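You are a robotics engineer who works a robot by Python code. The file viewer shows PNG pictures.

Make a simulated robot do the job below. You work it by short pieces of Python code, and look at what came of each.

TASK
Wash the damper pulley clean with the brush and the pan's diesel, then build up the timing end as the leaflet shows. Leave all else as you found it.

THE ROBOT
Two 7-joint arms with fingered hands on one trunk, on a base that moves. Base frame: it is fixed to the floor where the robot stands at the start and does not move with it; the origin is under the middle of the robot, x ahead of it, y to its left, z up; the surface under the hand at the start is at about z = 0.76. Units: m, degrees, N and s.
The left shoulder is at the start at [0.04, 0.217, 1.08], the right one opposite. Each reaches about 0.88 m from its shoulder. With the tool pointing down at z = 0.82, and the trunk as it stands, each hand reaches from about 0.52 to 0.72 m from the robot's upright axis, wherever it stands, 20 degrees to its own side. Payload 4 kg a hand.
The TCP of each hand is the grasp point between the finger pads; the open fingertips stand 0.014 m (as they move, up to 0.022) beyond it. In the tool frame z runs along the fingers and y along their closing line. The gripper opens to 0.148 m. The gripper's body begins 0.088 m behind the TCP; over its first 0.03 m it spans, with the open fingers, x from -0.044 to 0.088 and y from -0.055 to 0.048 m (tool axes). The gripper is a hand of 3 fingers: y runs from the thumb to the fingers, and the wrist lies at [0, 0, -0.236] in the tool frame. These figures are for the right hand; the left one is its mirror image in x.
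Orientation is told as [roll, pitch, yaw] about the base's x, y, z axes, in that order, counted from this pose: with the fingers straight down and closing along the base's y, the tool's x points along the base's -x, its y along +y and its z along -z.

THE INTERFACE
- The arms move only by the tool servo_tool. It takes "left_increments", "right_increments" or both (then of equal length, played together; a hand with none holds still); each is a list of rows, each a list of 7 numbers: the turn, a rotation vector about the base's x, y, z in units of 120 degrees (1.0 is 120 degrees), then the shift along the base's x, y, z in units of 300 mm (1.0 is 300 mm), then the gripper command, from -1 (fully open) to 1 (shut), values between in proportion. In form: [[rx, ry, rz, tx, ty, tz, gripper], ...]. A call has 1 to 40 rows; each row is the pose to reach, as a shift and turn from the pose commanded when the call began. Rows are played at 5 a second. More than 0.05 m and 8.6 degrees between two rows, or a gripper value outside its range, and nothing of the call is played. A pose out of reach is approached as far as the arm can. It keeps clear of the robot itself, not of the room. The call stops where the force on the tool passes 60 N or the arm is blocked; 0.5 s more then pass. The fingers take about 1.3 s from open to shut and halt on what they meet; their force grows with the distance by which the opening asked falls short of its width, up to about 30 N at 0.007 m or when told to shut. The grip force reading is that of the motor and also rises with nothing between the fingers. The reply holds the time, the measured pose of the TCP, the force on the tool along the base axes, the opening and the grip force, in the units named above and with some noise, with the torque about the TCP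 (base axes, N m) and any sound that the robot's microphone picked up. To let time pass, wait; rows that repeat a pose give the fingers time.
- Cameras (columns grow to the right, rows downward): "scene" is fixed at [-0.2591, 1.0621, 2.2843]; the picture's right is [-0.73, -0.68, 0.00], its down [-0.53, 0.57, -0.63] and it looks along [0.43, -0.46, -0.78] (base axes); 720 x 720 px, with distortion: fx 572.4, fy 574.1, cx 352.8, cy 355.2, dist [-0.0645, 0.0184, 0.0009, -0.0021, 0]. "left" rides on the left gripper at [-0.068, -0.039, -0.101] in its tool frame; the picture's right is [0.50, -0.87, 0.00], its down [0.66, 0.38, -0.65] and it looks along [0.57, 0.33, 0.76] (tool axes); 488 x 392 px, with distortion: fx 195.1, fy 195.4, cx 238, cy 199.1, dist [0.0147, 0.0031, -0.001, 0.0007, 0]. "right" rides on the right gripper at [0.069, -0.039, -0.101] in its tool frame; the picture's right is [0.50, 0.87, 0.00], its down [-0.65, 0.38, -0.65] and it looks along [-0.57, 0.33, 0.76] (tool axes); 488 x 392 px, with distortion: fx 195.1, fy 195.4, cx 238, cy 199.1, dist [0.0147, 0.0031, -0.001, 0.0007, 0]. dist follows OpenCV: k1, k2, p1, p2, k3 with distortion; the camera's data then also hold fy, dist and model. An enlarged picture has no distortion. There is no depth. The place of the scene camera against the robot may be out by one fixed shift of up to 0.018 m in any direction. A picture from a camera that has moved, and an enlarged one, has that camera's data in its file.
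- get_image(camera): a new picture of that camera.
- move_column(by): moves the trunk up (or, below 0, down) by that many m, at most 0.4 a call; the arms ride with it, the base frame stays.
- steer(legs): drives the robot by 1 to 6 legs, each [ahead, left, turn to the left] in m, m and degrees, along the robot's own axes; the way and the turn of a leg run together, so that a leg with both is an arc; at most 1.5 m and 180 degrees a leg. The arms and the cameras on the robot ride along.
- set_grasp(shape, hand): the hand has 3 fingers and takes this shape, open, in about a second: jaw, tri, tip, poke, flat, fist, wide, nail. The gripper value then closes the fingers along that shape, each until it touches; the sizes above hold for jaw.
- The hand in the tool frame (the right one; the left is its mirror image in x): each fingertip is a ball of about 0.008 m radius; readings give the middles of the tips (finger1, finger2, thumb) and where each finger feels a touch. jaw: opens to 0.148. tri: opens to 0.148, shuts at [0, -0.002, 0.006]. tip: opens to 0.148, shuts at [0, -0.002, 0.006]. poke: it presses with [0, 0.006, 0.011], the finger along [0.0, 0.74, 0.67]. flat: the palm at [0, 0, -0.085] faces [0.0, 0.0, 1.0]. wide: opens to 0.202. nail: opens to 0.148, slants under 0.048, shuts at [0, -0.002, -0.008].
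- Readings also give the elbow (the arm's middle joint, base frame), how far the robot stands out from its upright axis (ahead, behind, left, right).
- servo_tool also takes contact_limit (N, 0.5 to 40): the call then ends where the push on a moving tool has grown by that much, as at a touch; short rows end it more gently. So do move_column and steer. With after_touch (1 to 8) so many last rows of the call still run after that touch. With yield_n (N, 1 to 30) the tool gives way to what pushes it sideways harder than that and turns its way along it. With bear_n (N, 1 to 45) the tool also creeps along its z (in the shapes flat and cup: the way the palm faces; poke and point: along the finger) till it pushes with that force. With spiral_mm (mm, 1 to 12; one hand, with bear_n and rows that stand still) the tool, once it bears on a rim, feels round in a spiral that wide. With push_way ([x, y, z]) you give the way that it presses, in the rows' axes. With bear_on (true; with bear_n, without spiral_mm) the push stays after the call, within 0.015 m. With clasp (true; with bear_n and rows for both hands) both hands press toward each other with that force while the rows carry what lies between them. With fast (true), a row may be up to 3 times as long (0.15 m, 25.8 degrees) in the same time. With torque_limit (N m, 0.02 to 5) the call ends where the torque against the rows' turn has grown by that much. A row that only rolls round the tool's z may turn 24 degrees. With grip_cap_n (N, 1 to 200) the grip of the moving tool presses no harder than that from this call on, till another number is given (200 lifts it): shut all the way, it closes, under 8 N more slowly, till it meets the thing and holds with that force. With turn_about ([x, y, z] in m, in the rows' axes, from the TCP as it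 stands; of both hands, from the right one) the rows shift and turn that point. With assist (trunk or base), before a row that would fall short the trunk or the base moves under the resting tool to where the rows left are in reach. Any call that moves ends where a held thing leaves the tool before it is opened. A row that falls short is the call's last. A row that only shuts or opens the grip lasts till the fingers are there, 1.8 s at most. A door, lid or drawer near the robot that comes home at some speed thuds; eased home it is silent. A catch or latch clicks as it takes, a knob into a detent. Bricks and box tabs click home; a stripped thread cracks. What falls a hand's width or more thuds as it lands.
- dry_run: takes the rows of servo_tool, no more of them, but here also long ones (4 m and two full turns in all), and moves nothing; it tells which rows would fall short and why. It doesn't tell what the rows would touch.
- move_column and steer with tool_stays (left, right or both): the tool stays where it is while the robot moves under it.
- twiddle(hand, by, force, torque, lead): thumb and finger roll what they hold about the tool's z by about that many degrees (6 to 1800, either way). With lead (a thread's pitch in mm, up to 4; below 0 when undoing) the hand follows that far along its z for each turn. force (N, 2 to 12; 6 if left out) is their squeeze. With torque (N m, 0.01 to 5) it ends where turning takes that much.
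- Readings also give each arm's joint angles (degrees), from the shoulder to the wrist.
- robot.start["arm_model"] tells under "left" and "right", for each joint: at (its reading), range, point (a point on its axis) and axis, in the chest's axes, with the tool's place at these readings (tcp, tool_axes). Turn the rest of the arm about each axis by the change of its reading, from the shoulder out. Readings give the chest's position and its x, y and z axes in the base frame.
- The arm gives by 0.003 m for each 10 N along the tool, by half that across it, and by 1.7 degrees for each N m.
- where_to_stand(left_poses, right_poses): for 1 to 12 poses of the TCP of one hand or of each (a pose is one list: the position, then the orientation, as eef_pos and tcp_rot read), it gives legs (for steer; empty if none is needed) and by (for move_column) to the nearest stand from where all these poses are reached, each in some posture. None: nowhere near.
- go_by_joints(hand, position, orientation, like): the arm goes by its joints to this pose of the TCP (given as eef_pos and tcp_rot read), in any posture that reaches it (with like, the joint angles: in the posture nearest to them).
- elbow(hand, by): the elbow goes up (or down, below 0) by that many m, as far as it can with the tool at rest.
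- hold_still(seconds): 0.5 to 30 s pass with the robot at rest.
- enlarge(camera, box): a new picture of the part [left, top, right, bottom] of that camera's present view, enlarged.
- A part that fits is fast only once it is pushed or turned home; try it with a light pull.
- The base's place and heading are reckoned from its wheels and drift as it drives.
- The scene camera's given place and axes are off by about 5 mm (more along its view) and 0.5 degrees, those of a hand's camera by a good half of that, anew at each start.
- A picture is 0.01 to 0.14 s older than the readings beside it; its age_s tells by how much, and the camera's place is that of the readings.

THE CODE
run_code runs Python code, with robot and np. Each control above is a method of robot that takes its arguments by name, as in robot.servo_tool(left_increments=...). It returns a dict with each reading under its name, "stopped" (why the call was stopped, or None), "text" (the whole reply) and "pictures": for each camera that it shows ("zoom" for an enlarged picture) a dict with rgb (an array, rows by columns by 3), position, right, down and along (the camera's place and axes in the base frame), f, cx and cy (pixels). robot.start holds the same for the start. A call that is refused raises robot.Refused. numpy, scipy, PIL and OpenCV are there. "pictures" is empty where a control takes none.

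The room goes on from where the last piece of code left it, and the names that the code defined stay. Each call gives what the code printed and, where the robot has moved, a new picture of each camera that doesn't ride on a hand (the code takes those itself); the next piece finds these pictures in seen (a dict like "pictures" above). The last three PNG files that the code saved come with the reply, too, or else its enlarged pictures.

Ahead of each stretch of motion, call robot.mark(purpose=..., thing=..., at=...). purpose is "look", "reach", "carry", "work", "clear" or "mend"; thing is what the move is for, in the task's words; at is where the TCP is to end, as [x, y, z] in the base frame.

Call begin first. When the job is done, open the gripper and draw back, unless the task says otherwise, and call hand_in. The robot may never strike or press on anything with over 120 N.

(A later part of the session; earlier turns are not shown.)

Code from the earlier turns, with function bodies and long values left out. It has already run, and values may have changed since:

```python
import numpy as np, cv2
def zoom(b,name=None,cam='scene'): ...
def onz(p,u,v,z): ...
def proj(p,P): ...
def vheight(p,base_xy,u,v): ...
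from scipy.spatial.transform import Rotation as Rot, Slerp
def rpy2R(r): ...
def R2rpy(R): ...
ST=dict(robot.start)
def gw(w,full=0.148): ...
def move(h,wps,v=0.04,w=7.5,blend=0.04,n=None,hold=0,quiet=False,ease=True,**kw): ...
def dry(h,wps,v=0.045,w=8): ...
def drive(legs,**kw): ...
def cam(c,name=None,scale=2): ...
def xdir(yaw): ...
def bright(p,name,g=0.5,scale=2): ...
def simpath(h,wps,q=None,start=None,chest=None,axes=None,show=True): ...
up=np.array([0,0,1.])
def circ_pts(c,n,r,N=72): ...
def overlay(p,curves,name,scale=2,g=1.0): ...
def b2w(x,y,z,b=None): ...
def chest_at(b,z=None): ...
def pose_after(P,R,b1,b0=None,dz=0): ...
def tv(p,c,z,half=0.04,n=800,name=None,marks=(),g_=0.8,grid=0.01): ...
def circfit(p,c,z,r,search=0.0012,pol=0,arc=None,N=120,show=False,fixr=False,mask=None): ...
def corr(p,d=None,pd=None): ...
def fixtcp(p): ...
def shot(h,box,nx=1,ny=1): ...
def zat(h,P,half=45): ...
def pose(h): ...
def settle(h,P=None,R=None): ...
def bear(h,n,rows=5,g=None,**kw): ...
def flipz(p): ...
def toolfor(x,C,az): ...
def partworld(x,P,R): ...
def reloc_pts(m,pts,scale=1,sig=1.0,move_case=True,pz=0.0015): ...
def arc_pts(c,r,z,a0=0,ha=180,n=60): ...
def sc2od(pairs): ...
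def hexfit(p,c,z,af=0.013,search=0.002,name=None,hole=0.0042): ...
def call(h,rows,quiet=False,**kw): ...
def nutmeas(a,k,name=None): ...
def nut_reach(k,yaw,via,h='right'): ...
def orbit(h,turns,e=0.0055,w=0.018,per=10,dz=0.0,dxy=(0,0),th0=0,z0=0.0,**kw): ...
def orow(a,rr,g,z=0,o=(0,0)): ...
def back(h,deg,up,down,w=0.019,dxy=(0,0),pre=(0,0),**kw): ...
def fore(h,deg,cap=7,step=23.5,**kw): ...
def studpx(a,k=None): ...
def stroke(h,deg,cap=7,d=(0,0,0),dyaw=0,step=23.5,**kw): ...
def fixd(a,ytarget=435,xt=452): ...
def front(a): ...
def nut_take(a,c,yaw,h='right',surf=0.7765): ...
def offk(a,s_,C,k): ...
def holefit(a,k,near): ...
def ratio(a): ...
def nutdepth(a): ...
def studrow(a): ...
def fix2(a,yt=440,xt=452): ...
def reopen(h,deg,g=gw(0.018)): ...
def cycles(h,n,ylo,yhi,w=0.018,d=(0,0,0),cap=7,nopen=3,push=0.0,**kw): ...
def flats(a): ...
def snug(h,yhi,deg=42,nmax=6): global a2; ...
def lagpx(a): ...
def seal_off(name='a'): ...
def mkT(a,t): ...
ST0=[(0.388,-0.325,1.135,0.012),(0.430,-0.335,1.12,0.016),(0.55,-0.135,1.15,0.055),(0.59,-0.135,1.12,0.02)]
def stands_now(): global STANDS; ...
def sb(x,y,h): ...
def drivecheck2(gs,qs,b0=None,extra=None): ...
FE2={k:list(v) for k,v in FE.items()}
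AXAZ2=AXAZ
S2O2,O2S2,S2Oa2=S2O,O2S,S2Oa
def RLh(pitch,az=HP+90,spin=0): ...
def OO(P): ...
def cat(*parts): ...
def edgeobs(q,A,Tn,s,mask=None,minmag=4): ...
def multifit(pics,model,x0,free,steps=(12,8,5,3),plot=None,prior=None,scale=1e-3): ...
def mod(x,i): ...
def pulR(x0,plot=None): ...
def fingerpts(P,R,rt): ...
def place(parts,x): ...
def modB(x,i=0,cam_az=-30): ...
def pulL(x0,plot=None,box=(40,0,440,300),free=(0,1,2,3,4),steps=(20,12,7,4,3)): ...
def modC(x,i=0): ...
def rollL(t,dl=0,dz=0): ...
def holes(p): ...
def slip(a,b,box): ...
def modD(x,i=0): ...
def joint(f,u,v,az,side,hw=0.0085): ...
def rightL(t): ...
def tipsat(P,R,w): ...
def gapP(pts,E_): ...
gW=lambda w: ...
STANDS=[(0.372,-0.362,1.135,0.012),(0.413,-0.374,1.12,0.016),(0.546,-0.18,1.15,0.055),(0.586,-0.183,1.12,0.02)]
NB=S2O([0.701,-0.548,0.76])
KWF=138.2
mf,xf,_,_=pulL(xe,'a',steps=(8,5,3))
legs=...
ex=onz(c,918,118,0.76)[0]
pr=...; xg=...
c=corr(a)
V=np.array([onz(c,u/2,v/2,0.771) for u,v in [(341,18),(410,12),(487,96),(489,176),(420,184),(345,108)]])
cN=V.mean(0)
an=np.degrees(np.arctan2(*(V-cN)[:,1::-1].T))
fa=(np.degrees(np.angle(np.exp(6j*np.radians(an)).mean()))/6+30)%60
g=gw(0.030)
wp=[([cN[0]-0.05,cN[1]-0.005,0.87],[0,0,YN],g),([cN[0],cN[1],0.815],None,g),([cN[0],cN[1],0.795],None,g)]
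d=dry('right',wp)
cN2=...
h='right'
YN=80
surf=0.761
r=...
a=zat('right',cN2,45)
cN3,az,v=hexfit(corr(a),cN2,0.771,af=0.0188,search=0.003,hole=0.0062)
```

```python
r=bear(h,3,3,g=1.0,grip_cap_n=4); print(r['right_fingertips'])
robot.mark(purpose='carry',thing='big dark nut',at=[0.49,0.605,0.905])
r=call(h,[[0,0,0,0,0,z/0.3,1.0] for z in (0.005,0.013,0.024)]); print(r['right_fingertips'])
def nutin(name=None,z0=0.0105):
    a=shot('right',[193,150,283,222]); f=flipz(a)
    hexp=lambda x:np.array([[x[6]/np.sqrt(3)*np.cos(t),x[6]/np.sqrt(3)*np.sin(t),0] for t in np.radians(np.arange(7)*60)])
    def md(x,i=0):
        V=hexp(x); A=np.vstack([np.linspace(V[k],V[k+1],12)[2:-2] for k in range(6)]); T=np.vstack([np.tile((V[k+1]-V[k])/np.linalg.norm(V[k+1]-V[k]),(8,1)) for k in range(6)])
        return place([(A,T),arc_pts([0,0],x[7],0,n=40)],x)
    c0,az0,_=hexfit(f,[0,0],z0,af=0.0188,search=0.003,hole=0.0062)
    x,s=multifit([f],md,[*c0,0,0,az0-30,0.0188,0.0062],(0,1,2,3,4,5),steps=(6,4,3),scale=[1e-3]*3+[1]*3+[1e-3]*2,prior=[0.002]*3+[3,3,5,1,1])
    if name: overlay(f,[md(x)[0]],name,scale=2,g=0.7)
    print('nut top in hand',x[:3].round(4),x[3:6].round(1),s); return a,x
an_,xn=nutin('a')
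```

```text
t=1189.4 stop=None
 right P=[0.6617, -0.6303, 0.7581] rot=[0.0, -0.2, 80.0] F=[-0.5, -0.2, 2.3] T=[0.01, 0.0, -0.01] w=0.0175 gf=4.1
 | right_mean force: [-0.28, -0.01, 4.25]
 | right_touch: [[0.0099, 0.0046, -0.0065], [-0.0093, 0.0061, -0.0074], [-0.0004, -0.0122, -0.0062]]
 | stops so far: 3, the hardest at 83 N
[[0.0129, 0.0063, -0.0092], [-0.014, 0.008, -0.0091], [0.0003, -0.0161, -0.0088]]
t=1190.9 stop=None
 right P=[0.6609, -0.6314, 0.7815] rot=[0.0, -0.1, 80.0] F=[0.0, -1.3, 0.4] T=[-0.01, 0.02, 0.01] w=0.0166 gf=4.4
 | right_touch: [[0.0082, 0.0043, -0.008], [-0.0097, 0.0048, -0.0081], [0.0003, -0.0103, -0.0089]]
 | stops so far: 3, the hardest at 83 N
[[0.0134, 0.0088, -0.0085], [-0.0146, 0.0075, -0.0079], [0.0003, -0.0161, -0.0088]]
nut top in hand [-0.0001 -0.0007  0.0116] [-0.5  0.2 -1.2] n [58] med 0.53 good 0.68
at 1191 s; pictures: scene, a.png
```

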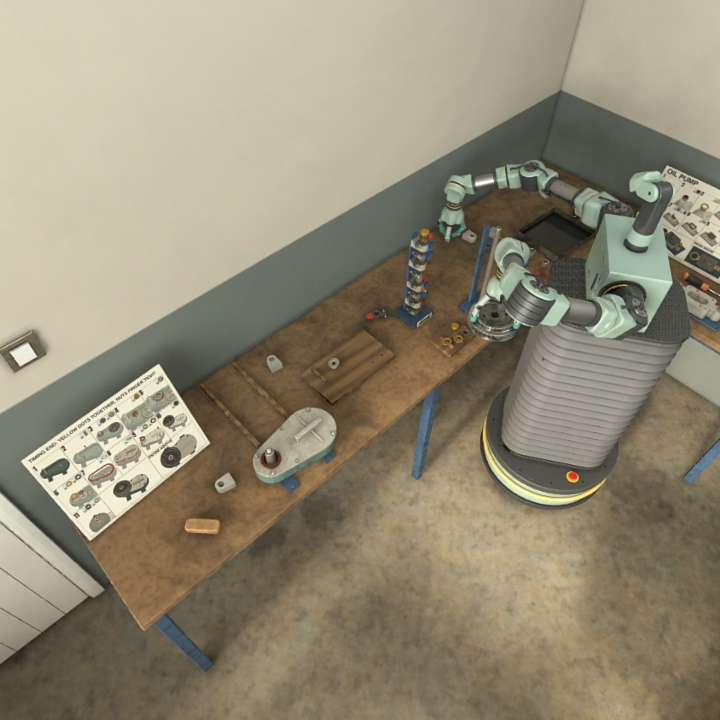

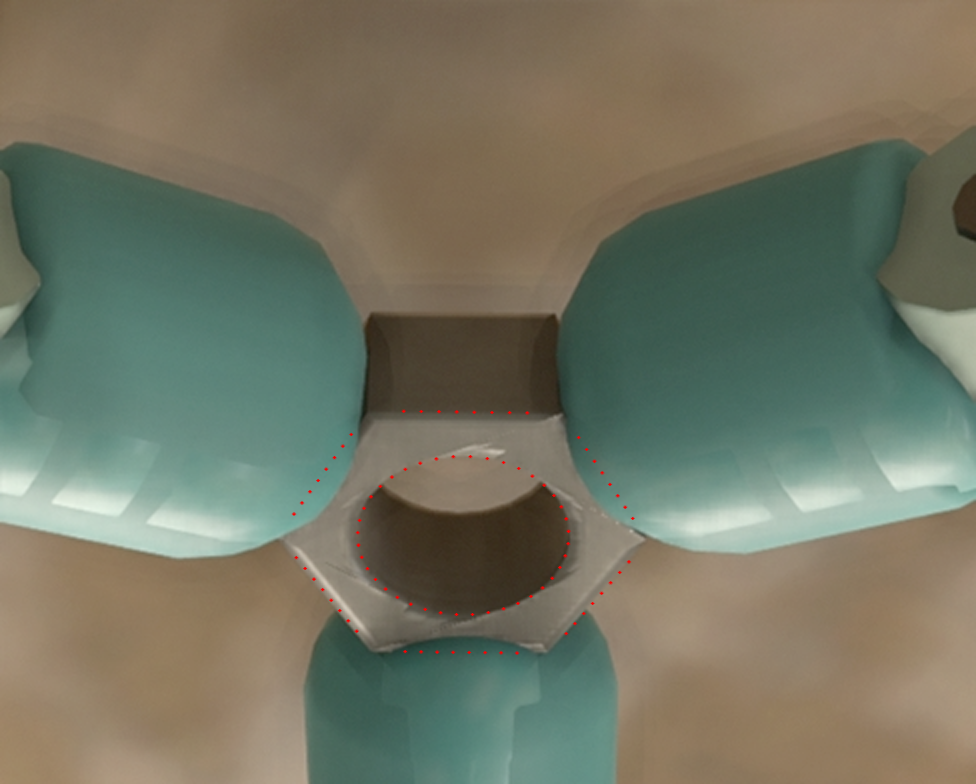

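```python
sc=cam('scene')
z1=zoom([465,280,500,315],'a'); z2=zoom([395,295,435,335],'b')
a=shot('right',[120,150,330,300],2,2); bright(a,'c',0.7,1); aS=a
STANDS_now=list(STANDS)
STANDS=[(*S2O2([x,y,0])[:2],z,r_) for x,y,z,r_ in ST0]
WO=np.array([0.603,0.194,0.786]); K2=np.array(FE2['crk'][:2])
Rw=Rot.from_rotvec(np.radians(-20)*xdir(-8)).as_matrix()
print(Rw@up)
for bb in [(0.03,0.38,-10),(0.02,0.36,-8),(0.01,0.36,-14),(0.03,0.40,-15)]:
    ch,ax=chest_at(bb); st=pose_after(*pose('left'),bb); print(bb,st[0].round(3))
    q=simpath('left',[(np.r_[K2,0.97],[0,0,124],0),(np.r_[K2,0.885],None,0)],None,st,ch,ax)
    for yw in (0,):
        simpath('left',[([0.56,0.35,0.93],[0,0,60],0),(WO+[0,0.02,0.06],Rw@rpy2R([0,0,yw]),0),(WO,None,0)],q,(np.r_[K2,0.95],rpy2R([0,0,124])),ch,ax)
STANDS=STANDS_now
```

```text
[0.0476     0.33869163 0.93969262]
(0.03, 0.38, -10) [0.418 0.437 0.994]
left q [ 113.   55. -129.  117. -109.   79.   79.] elbow [0.368 0.83  1.229] err 0.0000 clear (0.483, [0.41, 0.37, 1.03], (np.float64(0.5333137512194295), np.float64(-0.1721881356124735)))
left q [  81.   -3. -108.   44.  -86.   67.  -58.] elbow [0.447 0.481 1.092] err 0.0001 clear (0.237, [0.6, 0.12, 0.8], (np.float64(0.5333137512194295), np.float64(-0.1721881356124735)))
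(0.02, 0.36, -8) [0.406 0.43  0.994]
left q [ 112.   54. -129.  113. -107.   79.   74.] elbow [0.346 0.817 1.229] err 0.0000 clear (0.479, [0.4, 0.36, 1.03], (np.float64(0.5333137512194295), np.float64(-0.1721881356124735)))
left q [  81.   -4. -108.   40.  -85.   69.  -63.] elbow [0.43  0.467 1.09 ] err 0.0001 clear (0.237, [0.6, 0.12, 0.8], (np.float64(0.5333137512194295), np.float64(-0.1721881356124735)))
(0.01, 0.36, -14) [0.401 0.39  0.994]
left q [ 116.   62. -132.  116. -110.   81.   74.] elbow [0.348 0.821 1.223] err 0.0001 clear (0.445, [0.39, 0.32, 1.03], (np.float64(0.5333137512194295), np.float64(-0.1721881356124735)))
left q [  82.    5. -109.   49.  -85.   65.  -57.] elbow [0.449 0.48  1.097] err 0.0001 clear (0.237, [0.6, 0.12, 0.8], (np.float64(0.5333137512194295), np.float64(-0.1721881356124735)))
(0.03, 0.4, -15) [0.422 0.423 0.994]
left q [ 115.   59. -131.  122. -112.   80.   84.] elbow [0.388 0.842 1.226] err 0.0001 clear (0.472, [0.41, 0.36, 1.03], (np.float64(0.5333137512194295), np.float64(-0.1721881356124735)))
left q [  82.    2. -109.   49.  -87.   64.  -52.] elbow [0.465 0.492 1.097] err 0.0001 clear (0.237, [0.6, 0.12, 0.8], (np.float64(0.5333137512194295), np.float64(-0.1721881356124735)))
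at 1191 s; pictures: a.png, b.png, c.png
```

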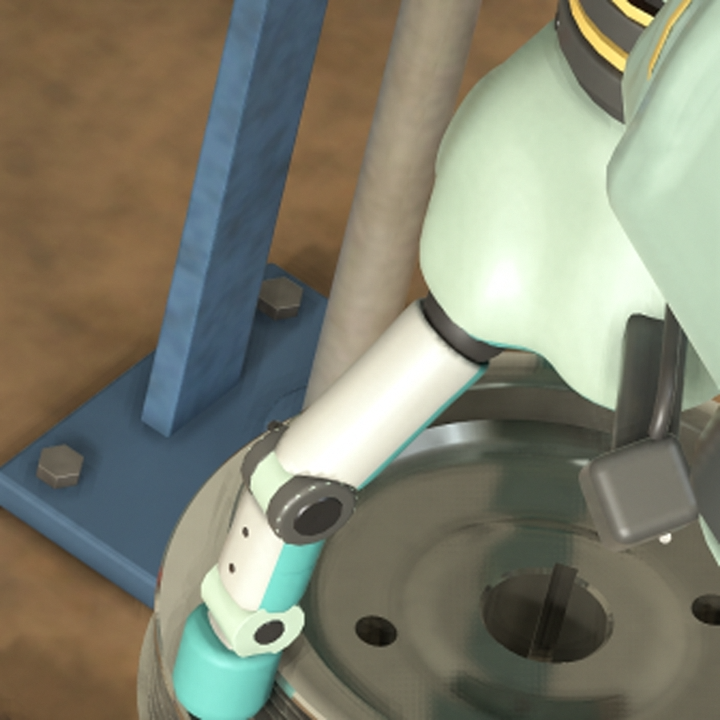

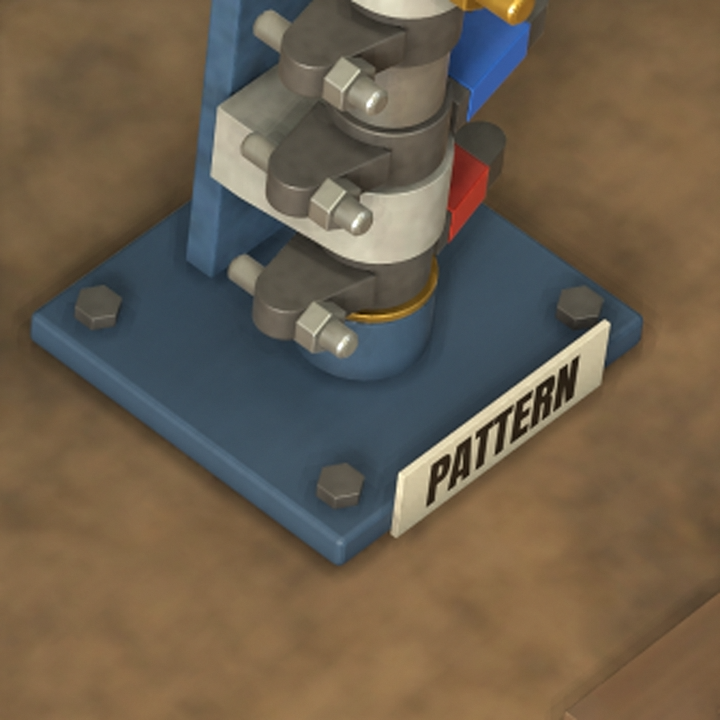

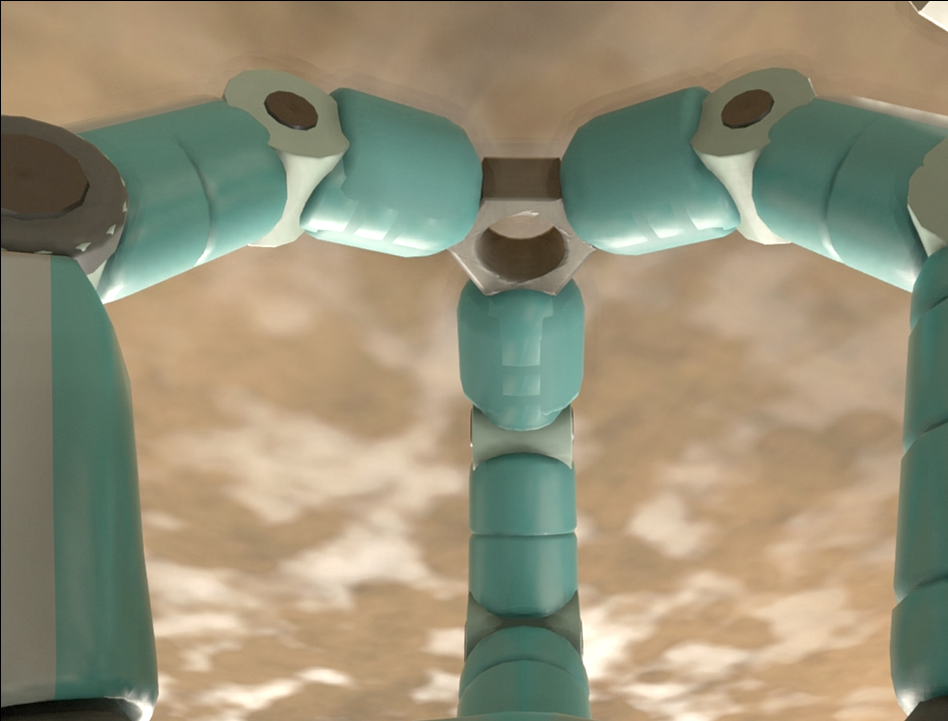

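```python
bs=onz(z1,546,620,0.988); print(bs)
f_,a_=sc2od([(bs,[0.2422,-0.165]),((0.701,-0.548),(0.6618,-0.631))]); print(f_([0.388,-0.325,0]),f_([0.55,-0.135,0]),f_([0.392,-0.892,0]))
c=corr(fixtcp(dict(pr,hand='right',tcp=pose('right')))); sB=onz(c,513/2,458/2,0.785); sA=onz(c,346/2,522/2,0.785); print('stands seen',sB.round(3),sA.round(3),'scene A',onz(z2,365,320,0.785).round(3))
f_,a_=sc2od([(bs,[0.2422,-0.165]),((0.701,-0.548),(0.6618,-0.631)),(onz(z2,365,320,0.785),sA),((0.388,-0.325),sB)])
S2Oa=a_; S2O,O2S=mkT(a_,f_([0,0,0])); stands_now(); print(STANDS)
def from2(x,y,hd): p=S2O(O2S2([x,y,0])); return (p[0],p[1],hd-S2Oa2+S2Oa)
print('base A',np.round(from2(0.025,0.375,-11),3))
H0=ST['robot x, y, heading'][2]; P,R=pose('right')
RW=[(P+[-0.02,0,0.08],None,None),(b2w(0.30,-0.40,0.95),[0,0,H0+90],None)]; qR=simpath('right',RW)
gs=[from2(-0.09,-0.29,0),from2(-0.085,0.05,-8),from2(-0.04,0.37,-11)]
legs=drivecheck2(gs,{'left':ST['left_joint angles'],'right':qR},extra={'left':0.085})
```

```text
[ 0.24012955 -0.12989879  0.988     ]
rot -5.78 res [[1.6, -1.8], [-1.6, 1.8]]
[ 0.37126172 -0.37579958  0.        ] [ 0.55158765 -0.2030959   0.        ] [ 0.3180909  -0.94031518  0.        ]
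stands seen [ 0.374 -0.389  0.785] [ 0.544 -0.216  0.785] scene A [ 0.538 -0.131  0.785]
rot -6.02 res [[4.1, -8.6], [-1.1, -6.8], [-1.9, 9.7], [-1.1, 5.7]]
[(np.float64(0.373), np.float64(-0.383), 1.135, 0.012), (np.float64(0.414), np.float64(-0.398), 1.12, 0.016), (np.float64(0.554), np.float64(-0.211), 1.15, 0.055), (np.float64(0.594), np.float64(-0.215), 1.12, 0.02)]
base A [  0.062   0.35  -12.654]
right q [ 114.   88. -108.  134. -123.  115.    8.] elbow [ 0.259 -0.923  1.166] err 0.0001 clear (0.197, [0.47, -0.66, 1.11], (np.float64(0.414), np.float64(-0.398)))
left (0.105, [0.29, -0.2, 1.0], (np.float64(0.373), np.float64(-0.383)), [-0.07, -0.31, -1.65])
right (0.13, [0.2, -0.37, 1.06], (np.float64(0.373), np.float64(-0.383)), [-0.04, 0.16, -10.85])
[[0.0, 0.119, -25.154], [-0.019, 0.34, -8.0], [-0.008, 0.323, -3.0]] min scene x -0.084
at 1191 s; pictures: none, as the robot has not moved
```

```python
r=move('right',RW,v=0.04,blend=0.04); an_,xn=nutin()
gs=[from2(-0.09,-0.29,0),from2(-0.075,0.05,-8),from2(-0.005,0.37,-11)]
legs=drivecheck2(gs,{'left':ST['left_joint angles'],'right':ST['right_joint angles']},extra={'left':0.085})
robot.mark(purpose='carry',thing='damper pulley',at=[*map(float,from2(*K2,0)[:2]),0.885])
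r=drive(legs)
mh,xh_,_,_=pulL(xg,'a',steps=(8,5,3)); an_,xn=nutin()
m=shot('left',[0,0,488,330],4,3); bright(m,'b',0.8,1)
```

```text
t=1193.6 stop=None
 right P=[0.3841, -0.6729, 0.9503] rot=[0.0, 0.2, 113.7] F=[0.0, 0.9, -0.1] T=[0.0, 0.01, 0.0] w=0.0167 gf=4.4
 | right_touch: [[0.0082, 0.0046, -0.0091], [-0.0082, 0.0039, -0.0092], [0.0002, -0.0101, -0.008]]
 | stops so far: 3, the hardest at 83 N
nut top in hand [ 0.0002 -0.0011  0.0114] [ 0.5  0.2 -1.3] n [58] med 0.52 good 0.65
left (0.104, [0.29, -0.2, 1.0], (np.float64(0.373), np.float64(-0.383)), [-0.07, -0.31, -1.65])
right (0.112, [0.22, -0.36, 1.06], (np.float64(0.373), np.float64(-0.383)), [-0.01, 0.17, -11.0])
[[0.0, 0.119, -25.154], [-0.009, 0.34, -8.0], [0.016, 0.327, -3.0]] min scene x -0.075
t=1199.0 stop=None
 left P=[0.4249, 0.3814, 0.9942] rot=[-0.1, -0.6, 107.3] F=[-0.1, 0.2, -21.7] T=[0.0, 0.0, -0.01] w=0.1293 gf=29.9
 right P=[0.2374, -0.1125, 0.95] rot=[0.1, 0.1, 77.3] F=[0.0, -0.4, 0.2] T=[0.0, 0.0, -0.01] w=0.0171 gf=3.8
 | left_touch: [[-0.0571, 0.0337, 0.0053], [0.0579, 0.0333, 0.0068], [-0.0002, -0.0685, 0.0008]]
 | right_touch: [[0.0077, 0.0044, -0.0094], [-0.0075, 0.0037, -0.0088], [0.0004, -0.0094, -0.0085]]
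 | stops so far: 3, the hardest at 83 N
 base [0.0351, 0.3466, -12.9] chest [0.0398, 0.3435, 1.1552] out [0.448, 0.276, 0.453, 0.652]
in hand [-0.0008 -0.0011 -0.0655] [0.01 0.23] n [172] med 0.26 good 0.88 
 hub end [0.4257 0.3808 0.9295] tilt 179.7 az -91.0
nut top in hand [-0.0011 -0.0017  0.0131] [-0.2  0.8  0.5] n [60] med 0.50 good 0.71
at 1199 s; pictures: scene, a.png, b.png
```

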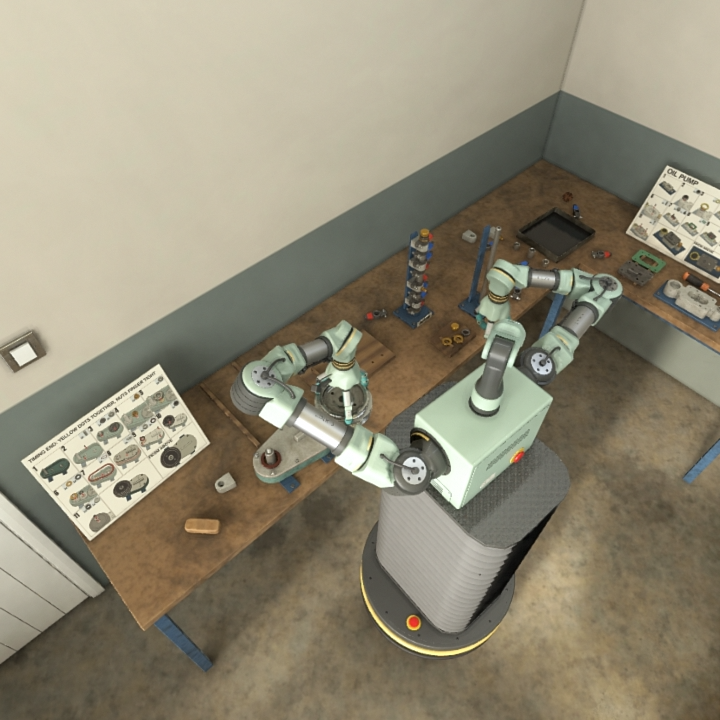

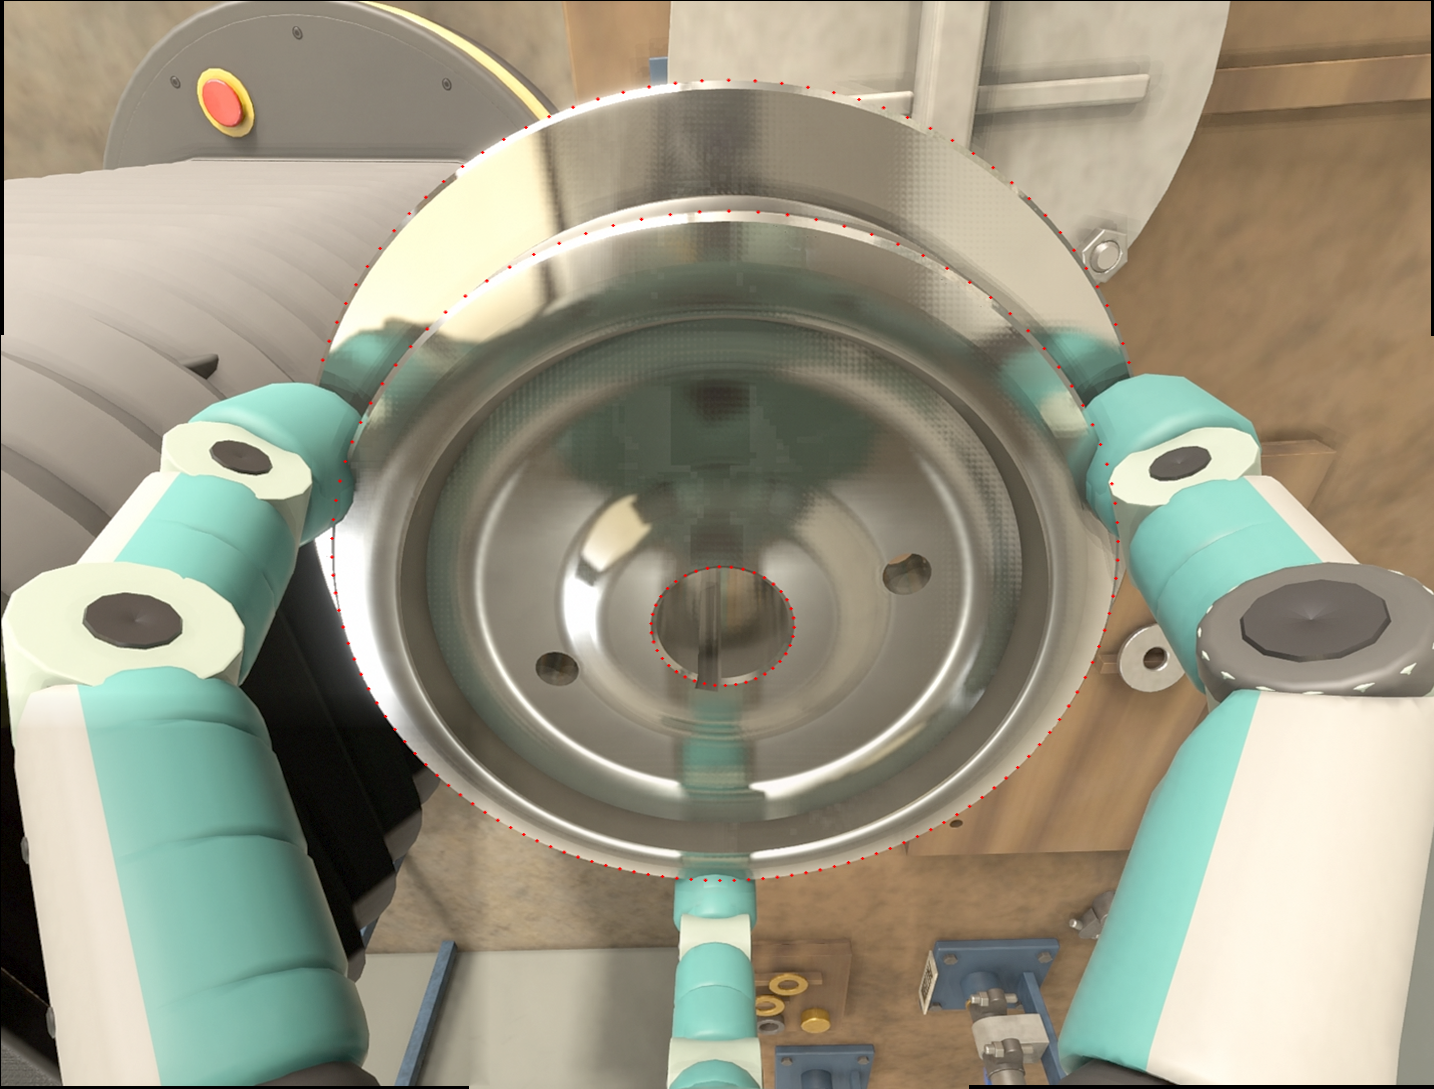

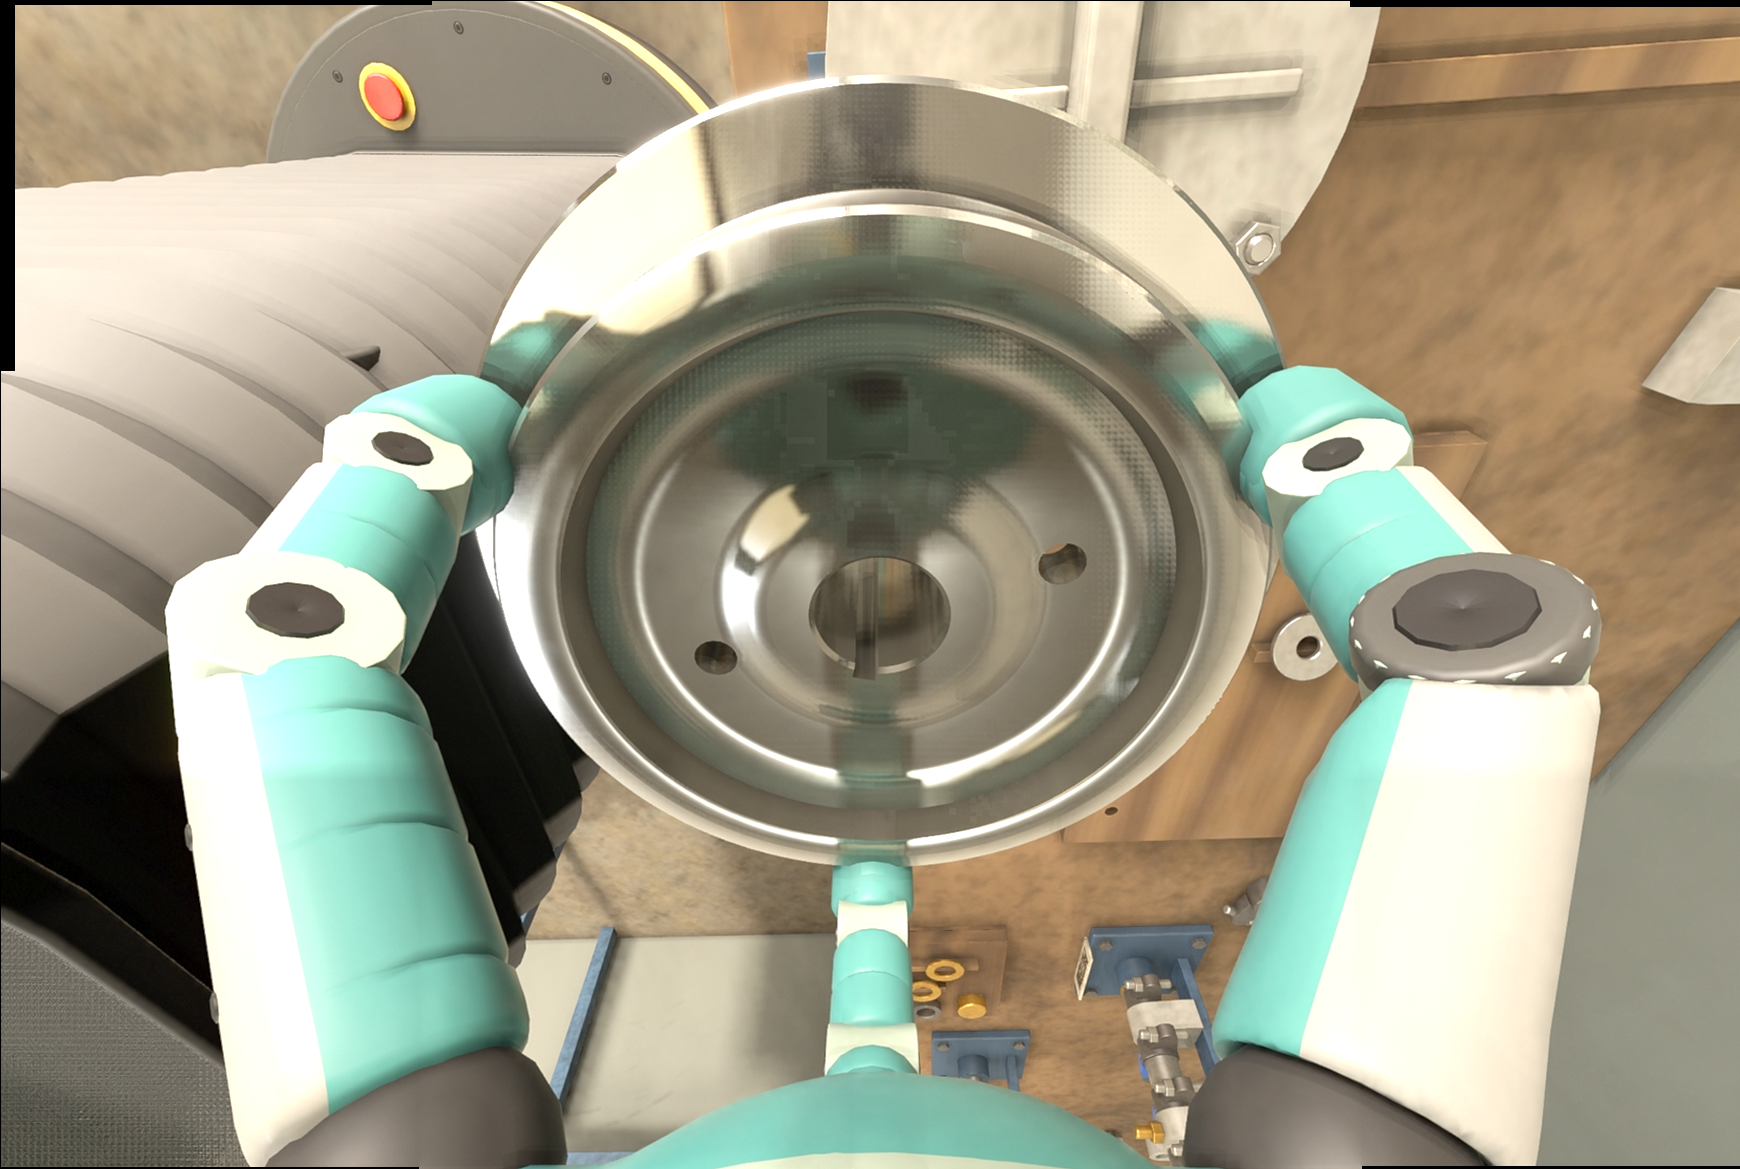

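```python
c=corr(m); s1=onz(c,1258,244,0.8436); w_=onz(c,1306,648,0.788); r1,r2=onz(c,1143,5,0.851),onz(c,1127,135,0.851); r3,r4=onz(c,1100,5,0.851),onz(c,1090,110,0.851)
print(s1.round(4),w_.round(4),[round(float(np.degrees(np.arctan2(*(p-q)[1::-1]))),1) for p,q in((r1,r2),(r3,r4))],'edge',onz(c,724,5,0.76).round(3))
f_,a_=sc2od([(FE2['sFB'],s1),(WO,w_)])
FE={k:list(v) for k,v in FE2.items()}; AXAZ=AXAZ2
for k in FE: FE[k][:2]=list(f_(FE[k][:3])[:2])
AXAZ+=a_; K=np.array(FE['crk'][:2]); print({k:np.round(v,4).tolist() for k,v in FE.items()},AXAZ)
YK=(AXAZ-180-KWF)%360; print('yaw for key',YK)
V1=np.r_[K+[-0.115,-0.03],0.985]
# where would the features show from the viewing pose?
P,R=m['tcp']; R1=rpy2R([0,0,YK])
for V in (V1,np.r_[K+[-0.10,-0.05],0.985],np.r_[K+[-0.11,-0.06],0.98]):
    print(V.round(3),{k:np.ravel(proj(c,P+R@R1.T@(np.array(FE[k][:3])-V))).round(0).tolist() for k in('crk','sFS','sNS','dF','dN','sFB')})
```

```text
[0.5503 0.3973 0.8436] [0.6257 0.1788 0.788 ] [82.2, 82.1] edge [0.395 0.492 0.76 ]
rot -1.29 res [[-0.3, 0.8], [0.3, -0.8]]
{'sFS': [0.566, 0.6071, 0.8436, 0.003], 'sNS': [0.491, 0.6195, 0.8436, 0.003], 'crk': [0.5249, 0.5915, 0.901, 0.005], 'idl': [0.515, 0.5324, 0.8272, 0.0073], 'cam': [0.5006, 0.4466, 0.8259, 0.0089], 'cco': [0.5008, 0.4467, 0.8032, 0.0168], 'hF': [0.5695, 0.4969, 0.8276, 0.0042], 'hN': [0.4636, 0.5496, 0.8276, 0.0042], 'sFB': [0.55, 0.3982, 0.8436, 0.003], 'sNB': [0.4385, 0.4167, 0.8436, 0.003], 'd1': [0.5276, 0.0956, 0.7882, 0.003], 'd2': [0.5203, 0.0507, 0.7882, 0.003], 'bush': [0.5515, 0.1685, 0.7977, 0.0125], 'n3': [0.5631, 0.2223, 0.7835, 0.0042], 'n4': [0.5796, 0.2516, 0.7835, 0.0042], 'n1': [0.5565, 0.0674, 0.7835, 0.0042], 'n2': [0.6037, 0.1164, 0.7835, 0.0042], 'thr': [0.6036, 0.0628, 0.782, 0.015], 'cdot': [0.4854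, 0.2976, 0.7767, 0.0022], 'dh1': [0.5278, 0.0953, 0.7769, 0.0045], 'dF': [0.5694, 0.4974, 0.8401, 0.0027], 'cgh': [0.441, 0.2713, 0.7825, 0.0187], 'dN': [0.4636, 0.5496, 0.8401, 0.0027], 'kco': [0.5249, 0.5915, 0.8035, 0.0168]} 80.48948593032041
yaw for key 122.28948593032044
[0.41  0.562 0.985] {'crk': [1330.0, 367.0], 'sFS': [1394.0, 262.0], 'sNS': [1163.0, 199.0], 'dF': [1254.0, 571.0], 'dN': [1021.0, 433.0], 'sFB': [1139.0, 746.0]}
[0.425 0.542 0.985] {'crk': [1308.0, 274.0], 'sFS': [1380.0, 177.0], 'sNS': [1131.0, 106.0], 'dF': [1237.0, 525.0], 'dN': [988.0, 372.0], 'sFB': [1120.0, 716.0]}
[0.415 0.532 0.98 ] {'crk': [1384.0, 228.0], 'sFS': [1446.0, 135.0], 'sNS': [1187.0, 57.0], 'dF': [1279.0, 508.0], 'dN': [1026.0, 345.0], 'sFB': [1150.0, 708.0]}
at 1199 s; pictures: none, as the robot has not moved
```

```python
settle('left',*m['tcp']); V=np.r_[K+[-0.100,-0.055],0.98]
r=move('left',[(V,[0,0,YK+1],None)],v=0.022,w=5)
mv=shot('left',[250,0,488,190],3,3); c=corr(mv)
overlay(c,[circ_pts(FE[k][:3],up,FE[k][3],16) for k in('crk','sFS','sNS','dF')]+[circ_pts([*K,0.882],up,0.0127,30),circ_pts([*K,0.841],up,0.029,60)],'a',scale=1,g=0.9)
mi,xi,_,_=pulL(xh_,None,steps=(8,5,3))
```

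```text
t=1202.1 stop=None
 left P=[0.4247, 0.5372, 0.9782] rot=[0.3, -0.1, 123.3] F=[0.6, 0.3, -22.7] T=[-0.01, 0.04, 0.01] w=0.1293 gf=29.8
 | left_touch: [[-0.0577, 0.0341, 0.006], [0.0583, 0.0329, 0.0065], [-0.0004, -0.0694, 0.002]]
 | stops so far: 3, the hardest at 83 N
in hand [-0.0006 -0.0013 -0.0657] [-0.12  0.06] n [175] med 0.27 good 0.89 
 hub end [0.4256 0.5377 0.9133] tilt 179.9 az -19.7
at 1202 s; pictures: scene, a.png
```

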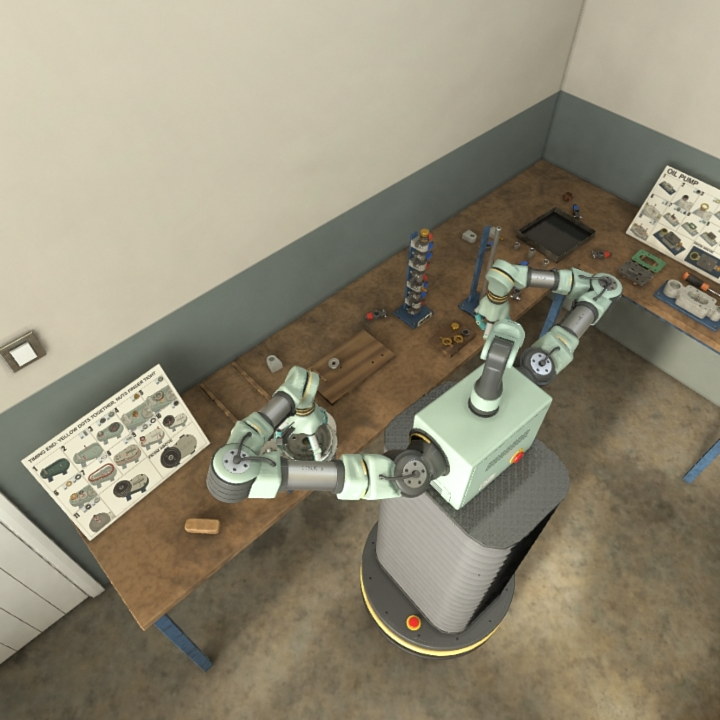

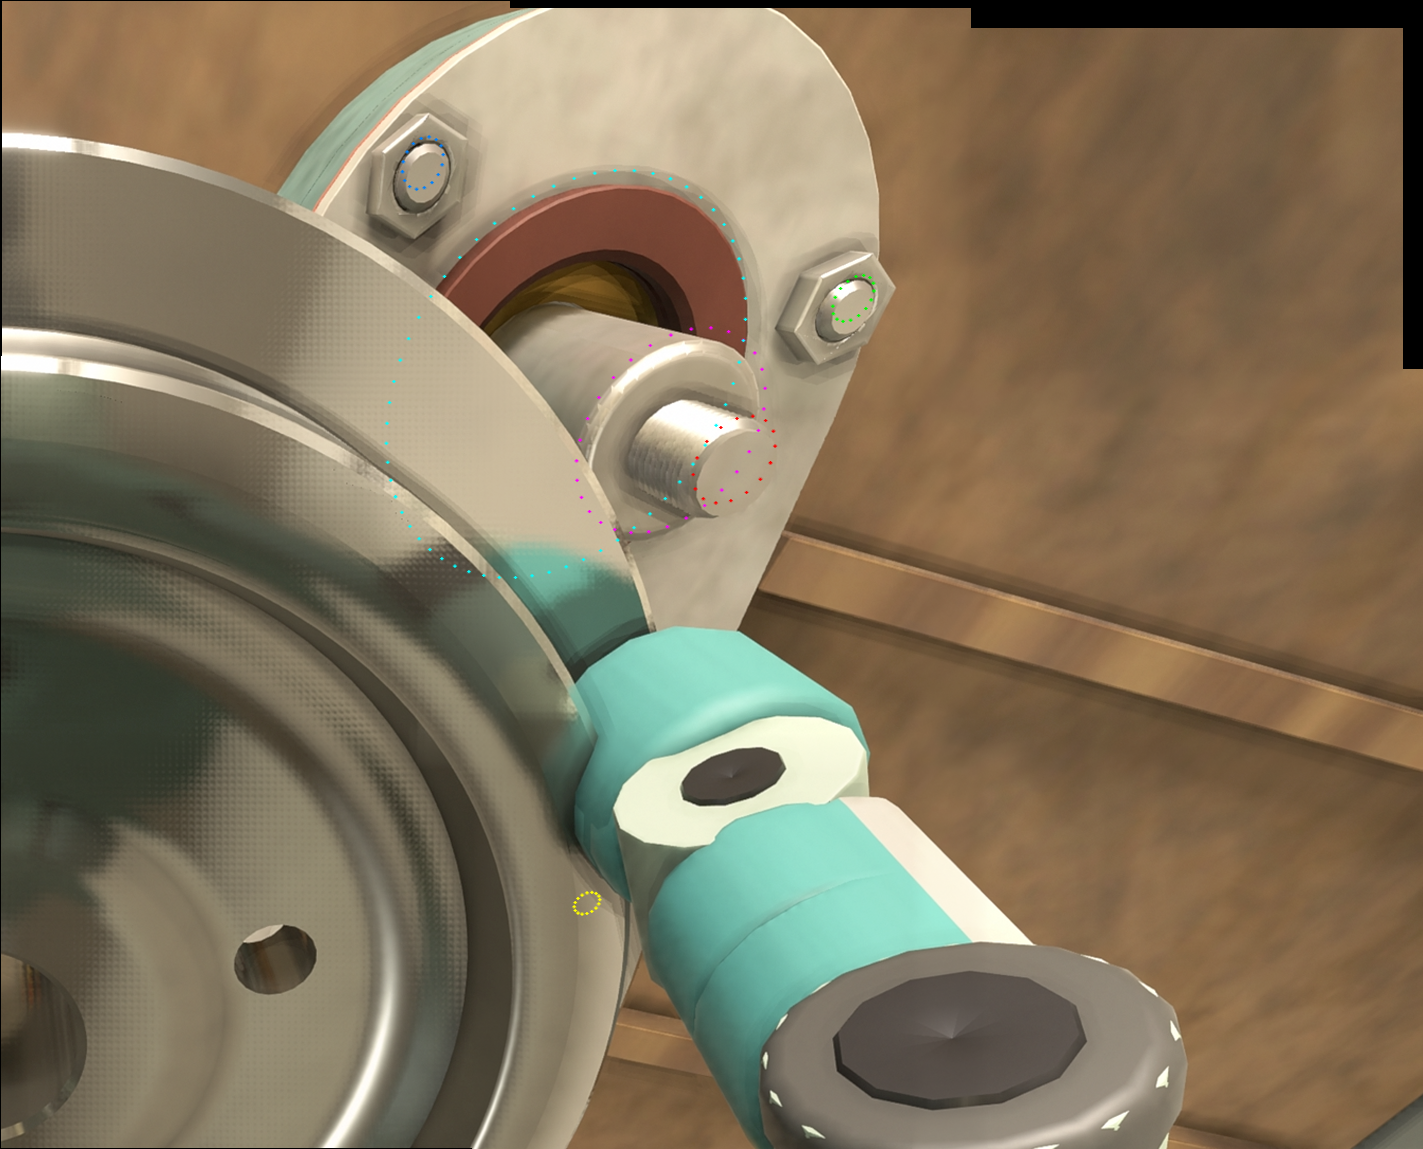

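```python
pts={}
for k,(u_,v_) in dict(sNS=(425,175),sFS=(852,306),crk=(735,472)).items():
    X=onz(c,u_,v_,FE[k][2]); c2,r2,q_=circfit(c,X,X[2],FE[k][3],0.0007); print(k,(c2-X).round(4),round(r2,4),q_)
    pts[k]=np.ravel(proj(c,c2)) if q_>0.5 else (u_,v_)
cc=reloc_pts(mv,pts); K=np.array(FE['crk'][:2]); print(K,AXAZ,pose('left')[0],mv['tcp'][0],mi['tcp'][0])
overlay(cc,[circ_pts(FE[k][:3],up,FE[k][3],16) for k in('crk','sFS','sNS')]+[circ_pts([*K,0.882],up,0.0115,30),circ_pts([*K,0.841],up,0.029,60)],'a',scale=1,g=0.9)
# keyway from the two holes
fi=flipz(mi); hs=[]
for az in (78,-102):
    c2,r2,q_=circfit(fi,xi[:3]+0.0363*xdir(az),xi[2]+0.054,0.0045,0.0015); hs.append(c2); print((c2-xi[:3]).round(4),round(r2,4),q_)
d=hs[0]-hs[1]; print('holes az',np.degrees(np.arctan2(d[1],d[0])),'mid',((hs[0]+hs[1])/2-xi[:3]).round(4))
v=tv(fi,xi[:3],xi[2]+0.057,half=0.022,n=700,name='b',marks=[(xi[0],xi[1],0.0139)],grid=0.005,g_=0.6)
VIEW1=cc
```

```text
sNS [0.     0.0002 0.    ] 0.0034 0.67
sFS [ 0.0006 -0.0005  0.    ] 0.0032 0.65
crk [ 0.0003 -0.0002  0.    ] 0.005 0.88
shift mm [ 0.67 -1.53 -0.99] deg [-0.22 -0.09 -0.07] res px {'sNS': [0.0, 0.3], 'sFS': [0.3, 0.2], 'crk': [-0.3, -0.5]}
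[0.52550401 0.59001999] 80.26841079249633 [0.42438399 0.5374904  0.97798988] [0.42438399 0.5374904  0.97898379] [0.42438399 0.5374904  0.97898379]
[0.0068 0.036  0.054 ] 0.0045 1.0
[-0.0079 -0.0351  0.054 ] 0.0045 0.95
holes az 78.3274697396317 mid [-0.0006  0.0005  0.054 ]
at 1202 s; pictures: a.png, b.png
```

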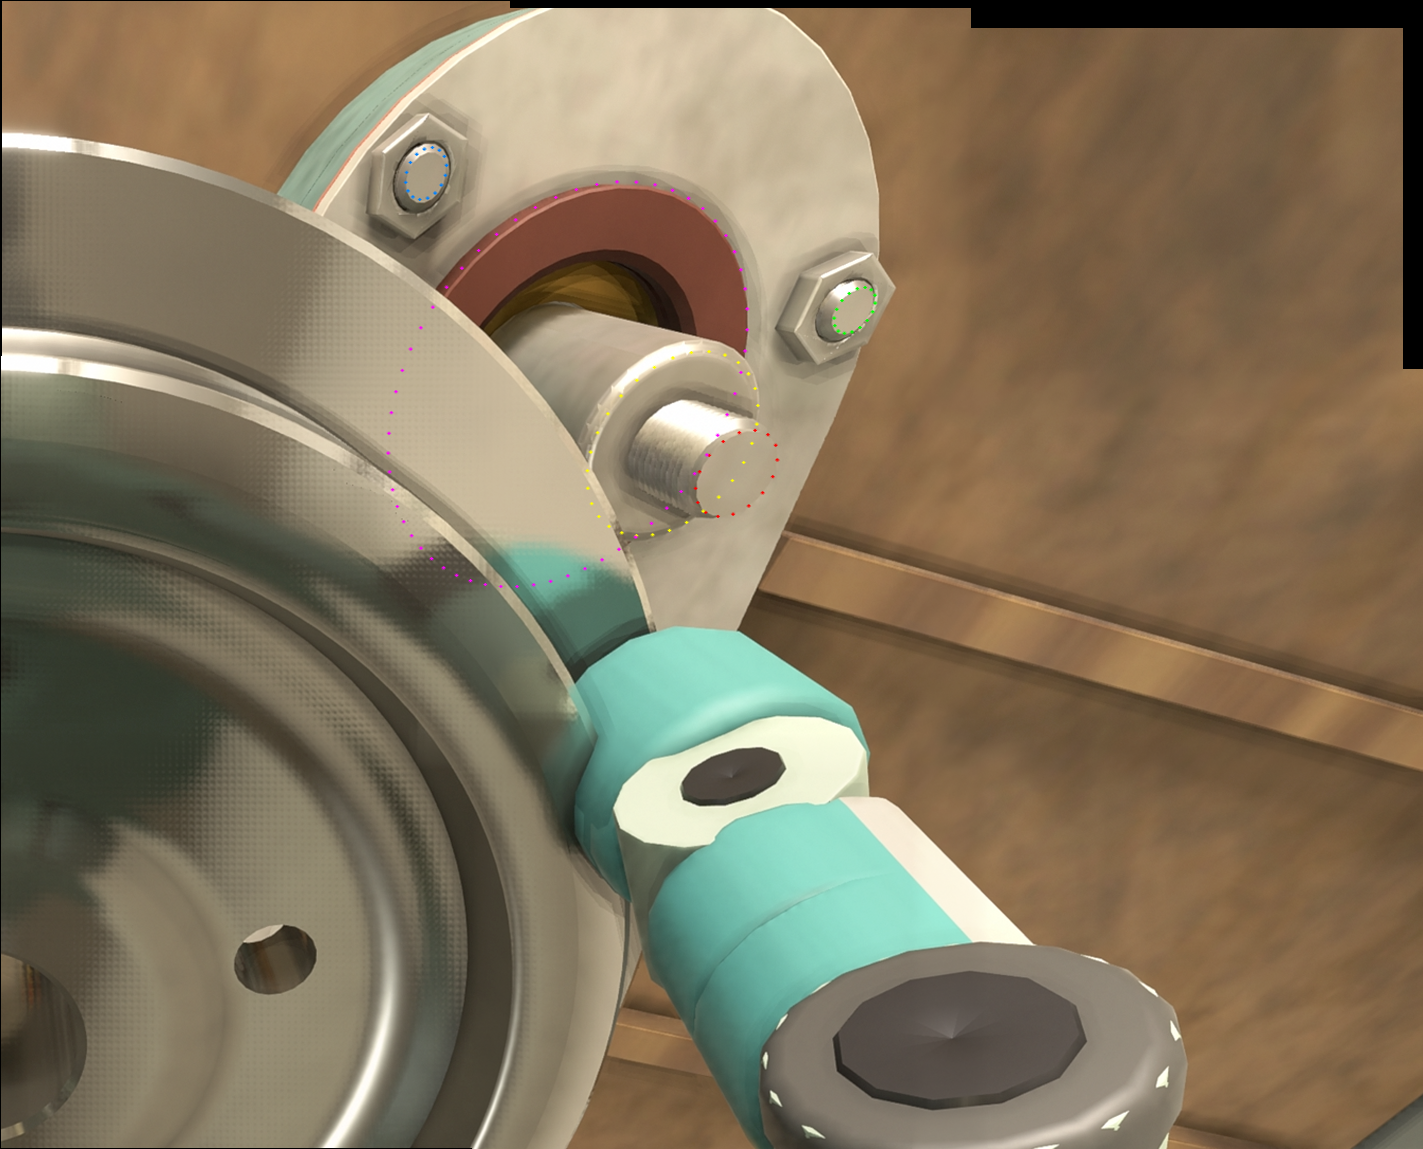

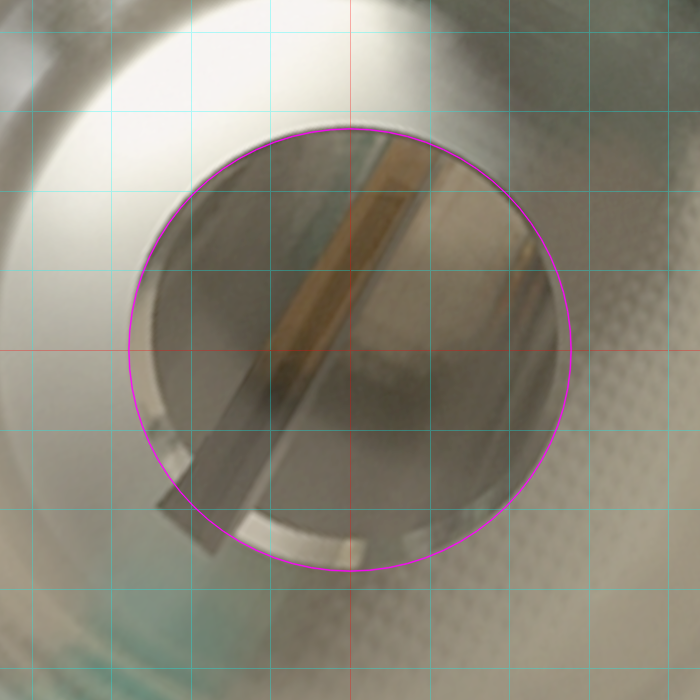

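```python
KWF=138.4; YK=(AXAZ-180-KWF)%360; xP=np.r_[xi[:5],KWF]
def tgt(z,dxy=(0,0),daz=0): return toolfor(xP,[K[0]+dxy[0],K[1]+dxy[1],z],AXAZ-180+daz)
Pa,Ra=tgt(0.911); print(Pa,R2rpy(Ra))
r=move('left',[(Pa,Ra,None)],v=0.022,w=5)
mw=shot('left',[0,0,488,330],4,3); c=corr(mw); print(partworld(xP,*mw['tcp']))
overlay(c,[circ_pts(FE[k][:3],up,FE[k][3],16) for k in('sFB','sNB','dF','dN')],'a',scale=1,g=0.9)
zr=zat('right',[*K,0.90],30); bright(zr,'b',0.8,2)
```

```text
[0.52393731 0.58988484 0.97672147] [-5.35282820e-02  1.23366042e-01  1.21868293e+02]
t=1204.4 stop=None
 left P=[0.5264, 0.5905, 0.9748] rot=[0.0, 0.2, 122.1] F=[0.0, -0.1, -22.7] T=[-0.02, 0.02, 0.02] w=0.1293 gf=29.6
 | left_touch: [[-0.0574, 0.0344, 0.0067], [0.0577, 0.0332, 0.0068], [-0.0006, -0.0694, 0.0022]]
 | stops so far: 3, the hardest at 83 N
(array([0.52816846, 0.59051869, 0.91195557]), array([ 2.89308744e-02,  1.06348125e-01, -9.94993953e+01]))
at 1204 s; pictures: scene, a.png, b.png
```

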